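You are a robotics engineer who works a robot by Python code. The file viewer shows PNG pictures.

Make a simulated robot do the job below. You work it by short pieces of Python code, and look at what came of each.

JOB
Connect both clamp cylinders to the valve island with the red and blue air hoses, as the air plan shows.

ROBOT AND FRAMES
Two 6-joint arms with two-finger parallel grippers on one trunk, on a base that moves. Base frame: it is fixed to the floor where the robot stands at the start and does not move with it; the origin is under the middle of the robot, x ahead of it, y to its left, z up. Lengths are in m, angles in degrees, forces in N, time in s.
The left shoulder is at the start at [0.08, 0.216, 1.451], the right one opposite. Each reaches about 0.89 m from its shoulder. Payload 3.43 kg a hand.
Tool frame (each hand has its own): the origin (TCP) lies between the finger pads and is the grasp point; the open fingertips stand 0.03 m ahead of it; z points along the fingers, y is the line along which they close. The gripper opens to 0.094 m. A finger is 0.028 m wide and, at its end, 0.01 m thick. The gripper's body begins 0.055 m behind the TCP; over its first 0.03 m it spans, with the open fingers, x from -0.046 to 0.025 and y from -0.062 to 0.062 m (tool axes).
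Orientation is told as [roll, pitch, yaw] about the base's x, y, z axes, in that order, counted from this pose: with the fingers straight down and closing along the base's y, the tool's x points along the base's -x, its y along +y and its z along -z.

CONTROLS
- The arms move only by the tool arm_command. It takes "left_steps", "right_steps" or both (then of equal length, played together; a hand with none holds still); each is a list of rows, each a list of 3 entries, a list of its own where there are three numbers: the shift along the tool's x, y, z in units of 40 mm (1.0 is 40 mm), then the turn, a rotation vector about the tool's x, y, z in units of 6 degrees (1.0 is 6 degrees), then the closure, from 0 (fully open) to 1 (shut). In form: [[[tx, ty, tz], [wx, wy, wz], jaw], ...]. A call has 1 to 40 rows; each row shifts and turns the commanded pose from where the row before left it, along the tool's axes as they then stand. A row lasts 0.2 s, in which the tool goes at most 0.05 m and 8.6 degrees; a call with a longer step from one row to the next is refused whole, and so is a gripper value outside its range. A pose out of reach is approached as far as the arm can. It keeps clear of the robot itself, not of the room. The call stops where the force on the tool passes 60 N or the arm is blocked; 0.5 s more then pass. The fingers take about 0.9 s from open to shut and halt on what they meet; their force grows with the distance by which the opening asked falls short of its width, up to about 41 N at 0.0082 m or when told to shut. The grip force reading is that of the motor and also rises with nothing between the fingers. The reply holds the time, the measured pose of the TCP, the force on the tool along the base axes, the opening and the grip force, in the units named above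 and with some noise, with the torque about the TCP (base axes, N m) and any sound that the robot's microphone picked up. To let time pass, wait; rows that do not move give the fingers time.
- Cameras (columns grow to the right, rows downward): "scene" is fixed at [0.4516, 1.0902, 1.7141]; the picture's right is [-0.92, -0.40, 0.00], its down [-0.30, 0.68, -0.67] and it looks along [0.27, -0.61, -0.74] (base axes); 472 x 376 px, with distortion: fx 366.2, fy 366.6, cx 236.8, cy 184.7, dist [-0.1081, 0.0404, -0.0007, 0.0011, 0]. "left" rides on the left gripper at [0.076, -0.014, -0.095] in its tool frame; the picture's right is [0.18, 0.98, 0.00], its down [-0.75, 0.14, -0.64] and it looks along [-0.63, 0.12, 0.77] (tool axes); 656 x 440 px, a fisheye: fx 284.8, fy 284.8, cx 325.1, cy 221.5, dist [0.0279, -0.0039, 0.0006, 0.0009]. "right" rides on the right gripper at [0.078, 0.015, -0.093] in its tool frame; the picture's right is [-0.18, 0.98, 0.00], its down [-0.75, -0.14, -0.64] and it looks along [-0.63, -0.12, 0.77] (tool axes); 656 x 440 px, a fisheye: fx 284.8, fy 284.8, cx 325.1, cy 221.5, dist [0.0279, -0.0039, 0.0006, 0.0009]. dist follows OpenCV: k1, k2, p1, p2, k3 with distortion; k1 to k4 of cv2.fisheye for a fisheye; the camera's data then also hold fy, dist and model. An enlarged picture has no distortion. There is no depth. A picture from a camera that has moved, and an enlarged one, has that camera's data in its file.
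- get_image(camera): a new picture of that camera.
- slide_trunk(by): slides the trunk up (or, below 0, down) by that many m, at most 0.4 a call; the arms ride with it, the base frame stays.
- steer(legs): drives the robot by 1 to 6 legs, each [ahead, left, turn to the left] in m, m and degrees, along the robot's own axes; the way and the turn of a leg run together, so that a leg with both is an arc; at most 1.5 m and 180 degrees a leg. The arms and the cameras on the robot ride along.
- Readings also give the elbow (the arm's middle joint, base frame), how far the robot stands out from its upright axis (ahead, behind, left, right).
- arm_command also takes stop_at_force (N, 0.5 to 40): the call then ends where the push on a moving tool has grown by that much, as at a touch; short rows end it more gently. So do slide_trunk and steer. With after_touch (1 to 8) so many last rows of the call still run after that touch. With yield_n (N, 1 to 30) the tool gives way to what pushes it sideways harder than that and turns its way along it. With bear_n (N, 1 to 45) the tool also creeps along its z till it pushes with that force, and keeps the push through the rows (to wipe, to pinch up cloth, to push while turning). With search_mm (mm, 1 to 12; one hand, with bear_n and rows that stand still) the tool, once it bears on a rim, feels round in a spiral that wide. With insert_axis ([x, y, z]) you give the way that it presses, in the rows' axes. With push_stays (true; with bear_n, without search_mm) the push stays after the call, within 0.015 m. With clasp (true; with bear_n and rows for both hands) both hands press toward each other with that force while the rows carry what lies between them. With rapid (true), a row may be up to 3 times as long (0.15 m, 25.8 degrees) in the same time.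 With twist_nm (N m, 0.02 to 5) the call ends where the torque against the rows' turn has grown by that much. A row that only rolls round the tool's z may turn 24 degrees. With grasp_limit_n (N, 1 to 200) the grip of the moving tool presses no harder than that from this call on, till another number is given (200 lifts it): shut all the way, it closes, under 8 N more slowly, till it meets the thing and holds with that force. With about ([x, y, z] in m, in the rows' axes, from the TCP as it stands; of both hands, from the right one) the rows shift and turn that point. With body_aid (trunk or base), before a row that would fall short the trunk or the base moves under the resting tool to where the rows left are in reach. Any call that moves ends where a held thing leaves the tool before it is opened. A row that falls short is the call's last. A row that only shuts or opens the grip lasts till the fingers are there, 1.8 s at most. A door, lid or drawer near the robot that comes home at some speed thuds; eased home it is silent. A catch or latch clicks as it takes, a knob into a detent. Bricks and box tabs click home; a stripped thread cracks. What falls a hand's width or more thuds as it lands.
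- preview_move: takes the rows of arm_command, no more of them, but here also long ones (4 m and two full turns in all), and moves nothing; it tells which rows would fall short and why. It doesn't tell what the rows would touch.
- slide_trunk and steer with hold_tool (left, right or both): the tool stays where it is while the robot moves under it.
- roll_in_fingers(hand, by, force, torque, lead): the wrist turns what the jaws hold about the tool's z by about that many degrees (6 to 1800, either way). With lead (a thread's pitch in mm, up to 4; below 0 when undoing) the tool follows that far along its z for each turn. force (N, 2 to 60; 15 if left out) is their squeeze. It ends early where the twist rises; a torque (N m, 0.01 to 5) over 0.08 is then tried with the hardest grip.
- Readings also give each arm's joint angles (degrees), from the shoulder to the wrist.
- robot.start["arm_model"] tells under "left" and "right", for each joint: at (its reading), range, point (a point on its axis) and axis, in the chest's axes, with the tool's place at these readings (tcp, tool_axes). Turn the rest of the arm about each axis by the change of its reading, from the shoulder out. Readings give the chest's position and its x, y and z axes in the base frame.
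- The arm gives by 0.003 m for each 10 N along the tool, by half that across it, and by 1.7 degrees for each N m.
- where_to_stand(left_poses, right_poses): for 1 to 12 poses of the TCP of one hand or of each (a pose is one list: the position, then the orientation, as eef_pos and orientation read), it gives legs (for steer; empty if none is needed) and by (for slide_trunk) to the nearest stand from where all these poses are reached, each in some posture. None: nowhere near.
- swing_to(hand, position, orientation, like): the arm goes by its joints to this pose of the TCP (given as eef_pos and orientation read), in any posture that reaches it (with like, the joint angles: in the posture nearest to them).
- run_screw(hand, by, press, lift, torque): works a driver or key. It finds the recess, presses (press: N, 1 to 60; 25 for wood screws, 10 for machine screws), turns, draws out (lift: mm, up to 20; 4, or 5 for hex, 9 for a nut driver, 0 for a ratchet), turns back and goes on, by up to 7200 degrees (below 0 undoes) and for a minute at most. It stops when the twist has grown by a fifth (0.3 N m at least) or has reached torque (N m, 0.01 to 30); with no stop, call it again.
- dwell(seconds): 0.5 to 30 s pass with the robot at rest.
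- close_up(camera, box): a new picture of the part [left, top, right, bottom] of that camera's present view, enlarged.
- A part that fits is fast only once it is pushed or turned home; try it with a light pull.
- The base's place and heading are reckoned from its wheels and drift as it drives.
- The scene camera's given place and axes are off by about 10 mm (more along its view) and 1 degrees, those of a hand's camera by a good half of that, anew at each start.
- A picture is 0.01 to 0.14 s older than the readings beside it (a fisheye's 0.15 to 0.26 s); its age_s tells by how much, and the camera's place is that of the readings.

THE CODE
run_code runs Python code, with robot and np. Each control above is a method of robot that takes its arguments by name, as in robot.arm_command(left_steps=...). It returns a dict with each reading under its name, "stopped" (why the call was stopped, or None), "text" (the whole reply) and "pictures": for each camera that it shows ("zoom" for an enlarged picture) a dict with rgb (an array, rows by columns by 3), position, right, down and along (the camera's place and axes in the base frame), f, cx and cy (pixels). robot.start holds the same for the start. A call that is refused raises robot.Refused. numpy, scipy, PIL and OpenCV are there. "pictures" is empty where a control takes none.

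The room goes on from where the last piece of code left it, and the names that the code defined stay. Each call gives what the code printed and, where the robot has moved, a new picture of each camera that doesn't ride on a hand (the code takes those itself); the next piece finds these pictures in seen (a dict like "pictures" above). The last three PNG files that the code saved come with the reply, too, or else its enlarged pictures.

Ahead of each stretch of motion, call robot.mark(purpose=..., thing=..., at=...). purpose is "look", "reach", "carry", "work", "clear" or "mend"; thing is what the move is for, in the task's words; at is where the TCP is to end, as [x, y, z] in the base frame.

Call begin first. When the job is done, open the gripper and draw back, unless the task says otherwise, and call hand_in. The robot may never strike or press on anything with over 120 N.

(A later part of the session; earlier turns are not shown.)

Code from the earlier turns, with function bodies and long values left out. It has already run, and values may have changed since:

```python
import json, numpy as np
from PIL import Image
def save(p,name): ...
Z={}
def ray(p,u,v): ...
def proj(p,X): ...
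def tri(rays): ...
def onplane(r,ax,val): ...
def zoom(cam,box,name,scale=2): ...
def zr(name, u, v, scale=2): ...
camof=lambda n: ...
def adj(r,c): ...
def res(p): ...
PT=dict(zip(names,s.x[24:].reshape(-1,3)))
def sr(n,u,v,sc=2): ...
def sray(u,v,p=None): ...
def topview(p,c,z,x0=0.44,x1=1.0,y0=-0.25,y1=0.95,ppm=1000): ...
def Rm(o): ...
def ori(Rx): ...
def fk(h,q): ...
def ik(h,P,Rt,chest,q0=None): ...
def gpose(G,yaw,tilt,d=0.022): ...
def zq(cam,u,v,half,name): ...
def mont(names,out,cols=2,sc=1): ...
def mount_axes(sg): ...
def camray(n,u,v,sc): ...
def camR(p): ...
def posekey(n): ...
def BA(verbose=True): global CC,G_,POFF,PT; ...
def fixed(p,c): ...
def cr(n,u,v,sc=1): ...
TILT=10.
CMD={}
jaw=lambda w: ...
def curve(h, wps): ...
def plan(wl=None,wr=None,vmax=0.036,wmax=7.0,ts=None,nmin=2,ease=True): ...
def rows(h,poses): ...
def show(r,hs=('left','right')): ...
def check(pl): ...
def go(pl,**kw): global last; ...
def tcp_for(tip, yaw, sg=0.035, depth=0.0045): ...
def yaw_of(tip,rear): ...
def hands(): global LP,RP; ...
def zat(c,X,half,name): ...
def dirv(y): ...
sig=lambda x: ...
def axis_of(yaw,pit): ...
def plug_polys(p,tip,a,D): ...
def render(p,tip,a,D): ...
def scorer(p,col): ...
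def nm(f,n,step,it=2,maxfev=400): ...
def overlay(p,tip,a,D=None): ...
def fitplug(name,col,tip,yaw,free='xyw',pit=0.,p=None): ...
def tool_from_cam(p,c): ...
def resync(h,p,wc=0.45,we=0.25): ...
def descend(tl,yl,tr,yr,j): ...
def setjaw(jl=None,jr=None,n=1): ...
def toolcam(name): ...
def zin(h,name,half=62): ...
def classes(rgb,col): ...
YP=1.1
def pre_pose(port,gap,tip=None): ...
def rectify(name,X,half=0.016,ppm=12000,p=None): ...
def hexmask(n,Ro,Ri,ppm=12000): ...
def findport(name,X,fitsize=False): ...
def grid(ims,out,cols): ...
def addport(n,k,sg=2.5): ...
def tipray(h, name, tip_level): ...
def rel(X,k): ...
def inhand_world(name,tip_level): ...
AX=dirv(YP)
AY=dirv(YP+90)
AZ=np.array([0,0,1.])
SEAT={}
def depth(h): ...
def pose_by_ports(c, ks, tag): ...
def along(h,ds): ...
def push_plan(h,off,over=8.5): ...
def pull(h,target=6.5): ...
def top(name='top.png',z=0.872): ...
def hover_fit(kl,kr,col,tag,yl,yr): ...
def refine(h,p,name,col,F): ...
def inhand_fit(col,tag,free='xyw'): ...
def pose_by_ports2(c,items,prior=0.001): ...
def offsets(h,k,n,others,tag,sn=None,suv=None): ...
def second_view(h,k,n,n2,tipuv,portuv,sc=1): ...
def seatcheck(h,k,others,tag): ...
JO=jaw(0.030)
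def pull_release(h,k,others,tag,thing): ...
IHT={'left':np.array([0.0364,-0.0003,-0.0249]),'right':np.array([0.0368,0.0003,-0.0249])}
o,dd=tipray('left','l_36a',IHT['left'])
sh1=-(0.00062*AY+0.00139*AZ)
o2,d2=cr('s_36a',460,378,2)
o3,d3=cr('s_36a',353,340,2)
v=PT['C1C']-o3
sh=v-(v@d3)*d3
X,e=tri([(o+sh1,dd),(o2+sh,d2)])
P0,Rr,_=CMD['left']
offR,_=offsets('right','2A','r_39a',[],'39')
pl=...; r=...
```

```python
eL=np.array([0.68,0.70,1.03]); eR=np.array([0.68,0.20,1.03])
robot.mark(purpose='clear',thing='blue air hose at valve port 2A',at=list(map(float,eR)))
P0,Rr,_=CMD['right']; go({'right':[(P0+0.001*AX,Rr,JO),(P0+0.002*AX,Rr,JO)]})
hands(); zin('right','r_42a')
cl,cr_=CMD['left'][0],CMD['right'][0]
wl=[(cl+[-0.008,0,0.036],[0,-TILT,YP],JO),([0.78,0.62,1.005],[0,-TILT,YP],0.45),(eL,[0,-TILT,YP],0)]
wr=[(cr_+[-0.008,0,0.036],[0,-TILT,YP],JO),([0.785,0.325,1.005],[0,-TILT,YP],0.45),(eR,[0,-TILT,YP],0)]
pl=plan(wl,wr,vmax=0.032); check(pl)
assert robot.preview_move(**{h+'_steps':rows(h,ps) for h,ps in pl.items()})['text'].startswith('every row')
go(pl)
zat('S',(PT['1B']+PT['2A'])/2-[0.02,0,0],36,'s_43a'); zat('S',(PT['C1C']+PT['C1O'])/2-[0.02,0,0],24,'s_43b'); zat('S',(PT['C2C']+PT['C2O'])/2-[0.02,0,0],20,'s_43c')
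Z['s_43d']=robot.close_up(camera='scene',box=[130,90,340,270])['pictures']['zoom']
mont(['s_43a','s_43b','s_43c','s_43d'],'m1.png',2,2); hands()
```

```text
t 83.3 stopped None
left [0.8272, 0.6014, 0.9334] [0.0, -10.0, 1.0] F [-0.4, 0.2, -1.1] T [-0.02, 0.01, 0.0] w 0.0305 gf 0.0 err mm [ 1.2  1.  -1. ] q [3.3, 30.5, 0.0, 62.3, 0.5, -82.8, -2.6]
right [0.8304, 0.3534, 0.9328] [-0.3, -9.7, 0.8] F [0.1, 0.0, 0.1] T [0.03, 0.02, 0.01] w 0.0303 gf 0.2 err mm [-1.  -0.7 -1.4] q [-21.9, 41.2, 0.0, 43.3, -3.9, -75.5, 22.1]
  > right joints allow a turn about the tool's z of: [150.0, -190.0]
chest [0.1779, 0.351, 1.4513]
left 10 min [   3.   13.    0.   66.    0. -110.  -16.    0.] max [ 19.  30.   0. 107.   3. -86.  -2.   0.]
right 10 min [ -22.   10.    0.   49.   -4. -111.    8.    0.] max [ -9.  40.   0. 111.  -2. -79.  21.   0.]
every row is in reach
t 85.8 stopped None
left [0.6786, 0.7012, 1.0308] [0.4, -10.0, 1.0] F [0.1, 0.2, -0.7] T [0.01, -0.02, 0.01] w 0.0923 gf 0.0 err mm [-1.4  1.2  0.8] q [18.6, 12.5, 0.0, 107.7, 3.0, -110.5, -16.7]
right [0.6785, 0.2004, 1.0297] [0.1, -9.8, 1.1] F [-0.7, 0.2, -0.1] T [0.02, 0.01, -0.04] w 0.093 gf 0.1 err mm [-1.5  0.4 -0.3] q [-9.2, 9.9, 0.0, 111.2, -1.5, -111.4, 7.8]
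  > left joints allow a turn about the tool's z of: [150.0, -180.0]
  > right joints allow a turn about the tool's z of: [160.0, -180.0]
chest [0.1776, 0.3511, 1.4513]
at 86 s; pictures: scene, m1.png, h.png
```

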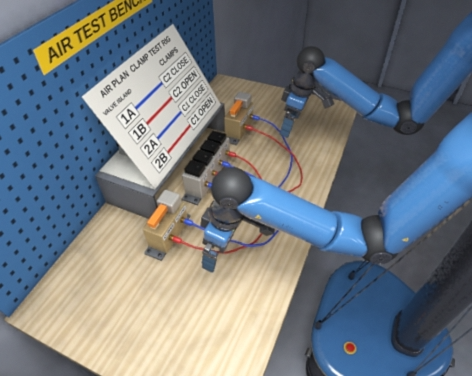

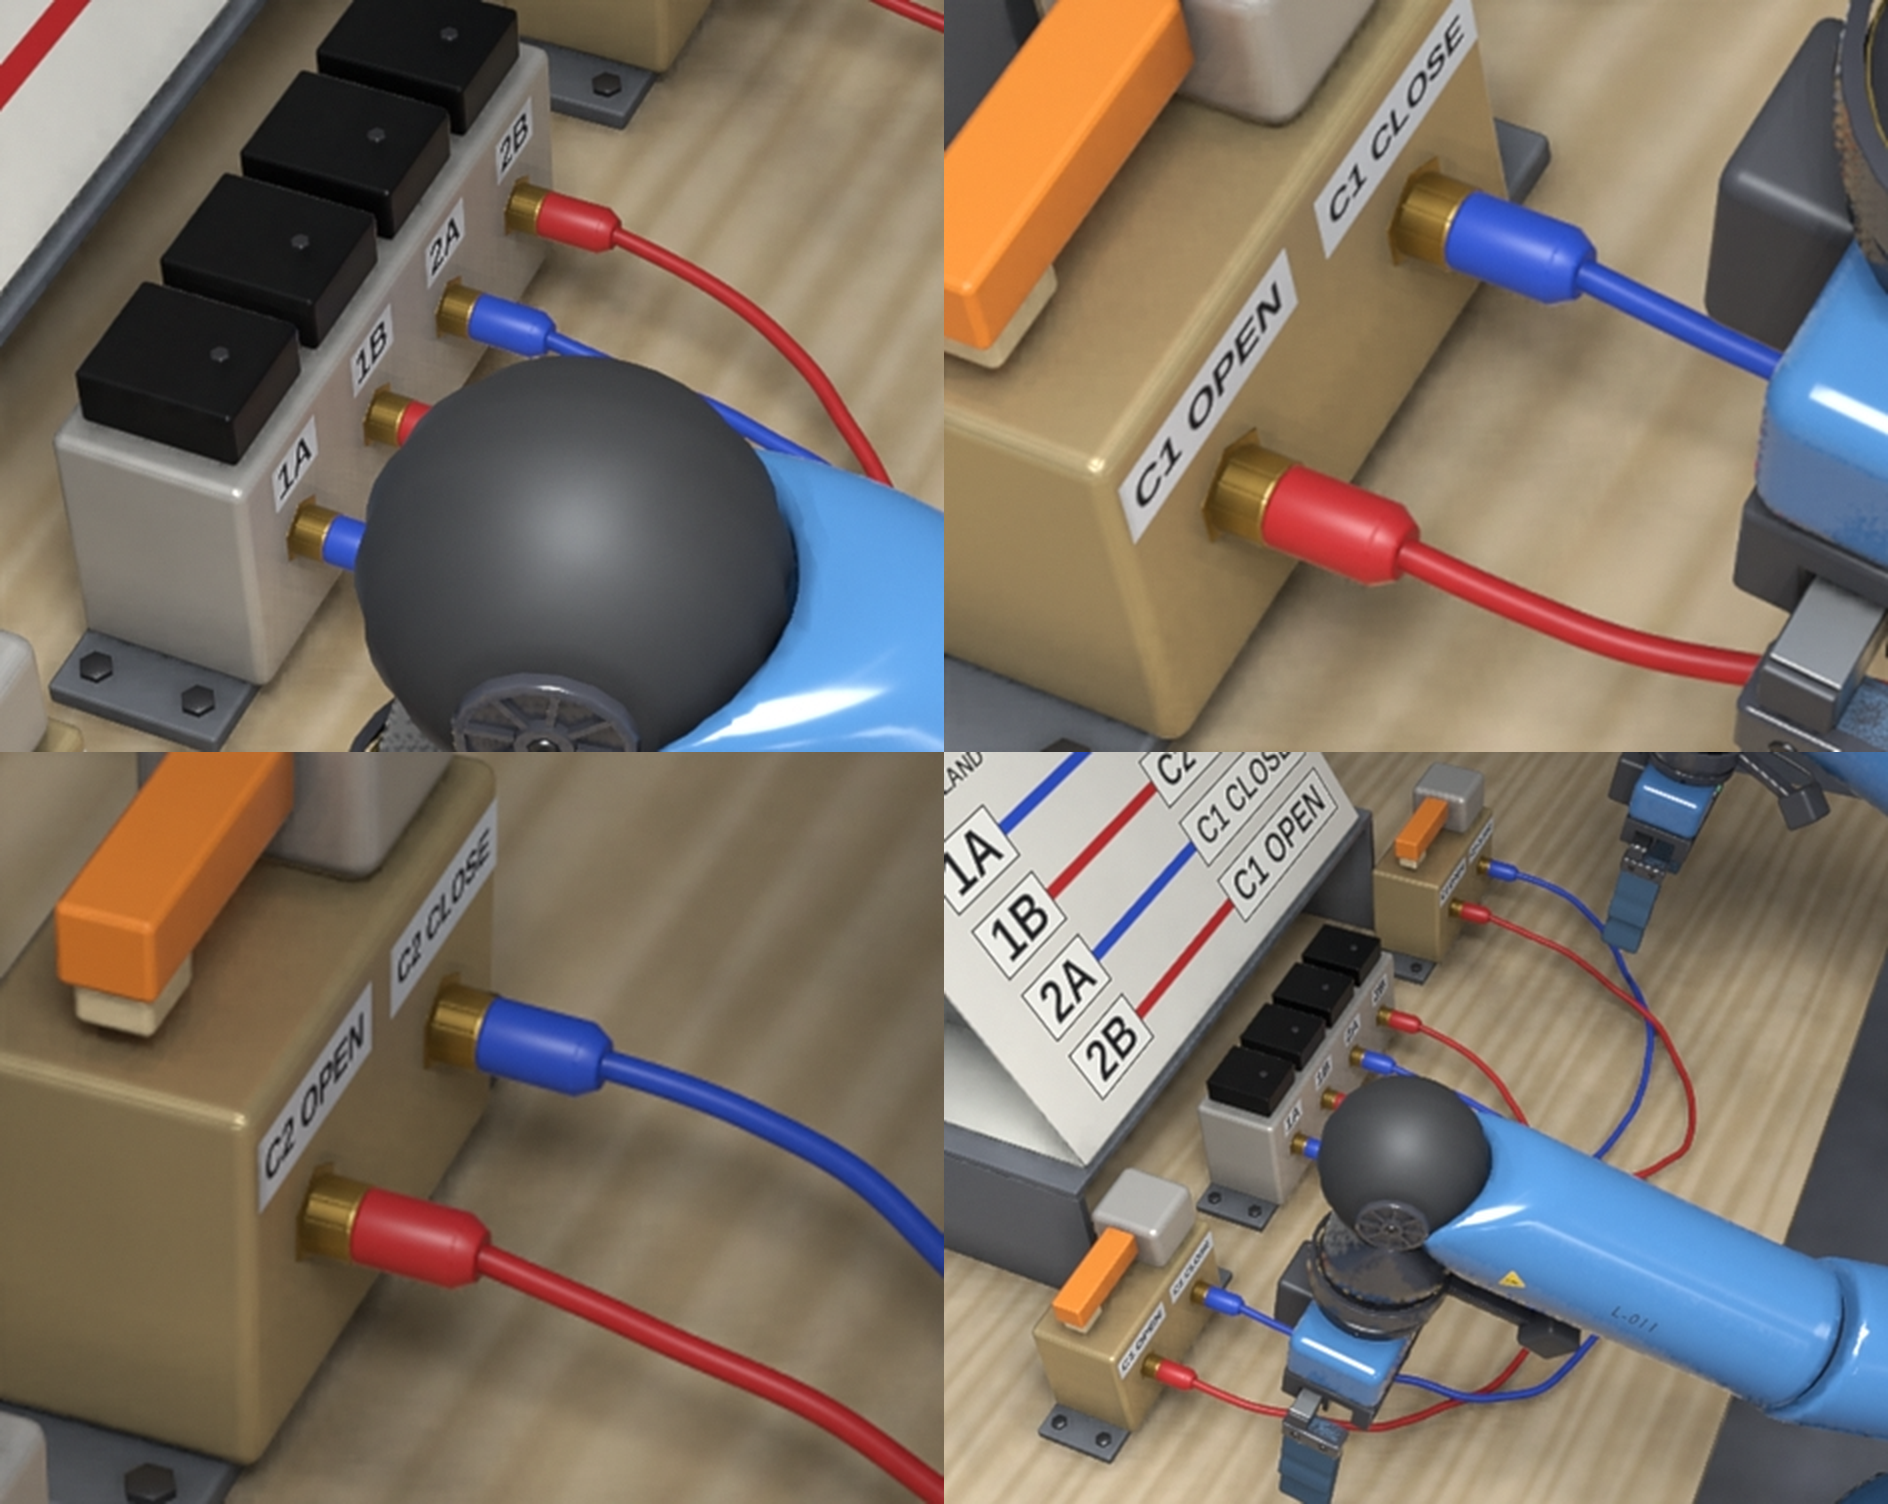

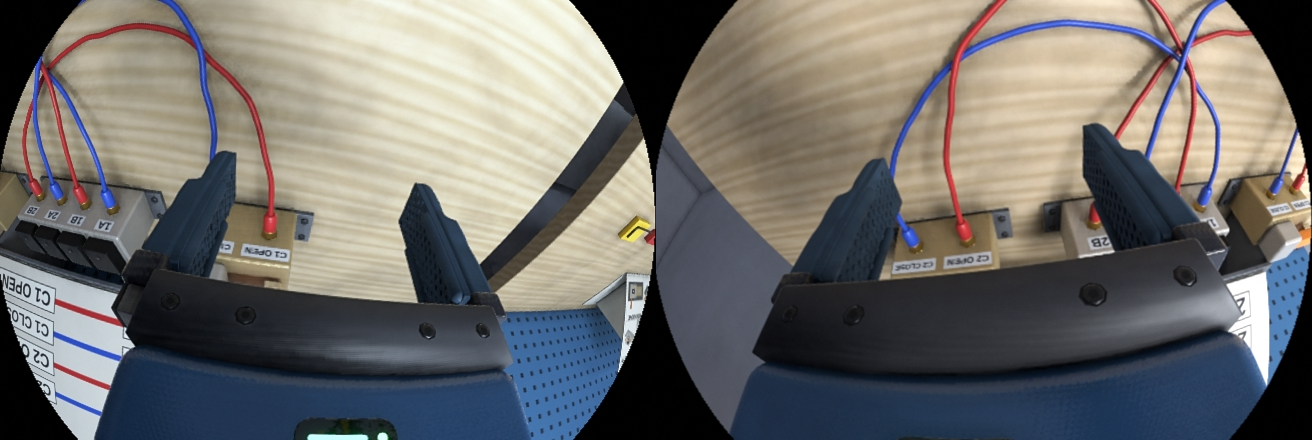

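Request:
hand_in()

```text
Handed in.
```

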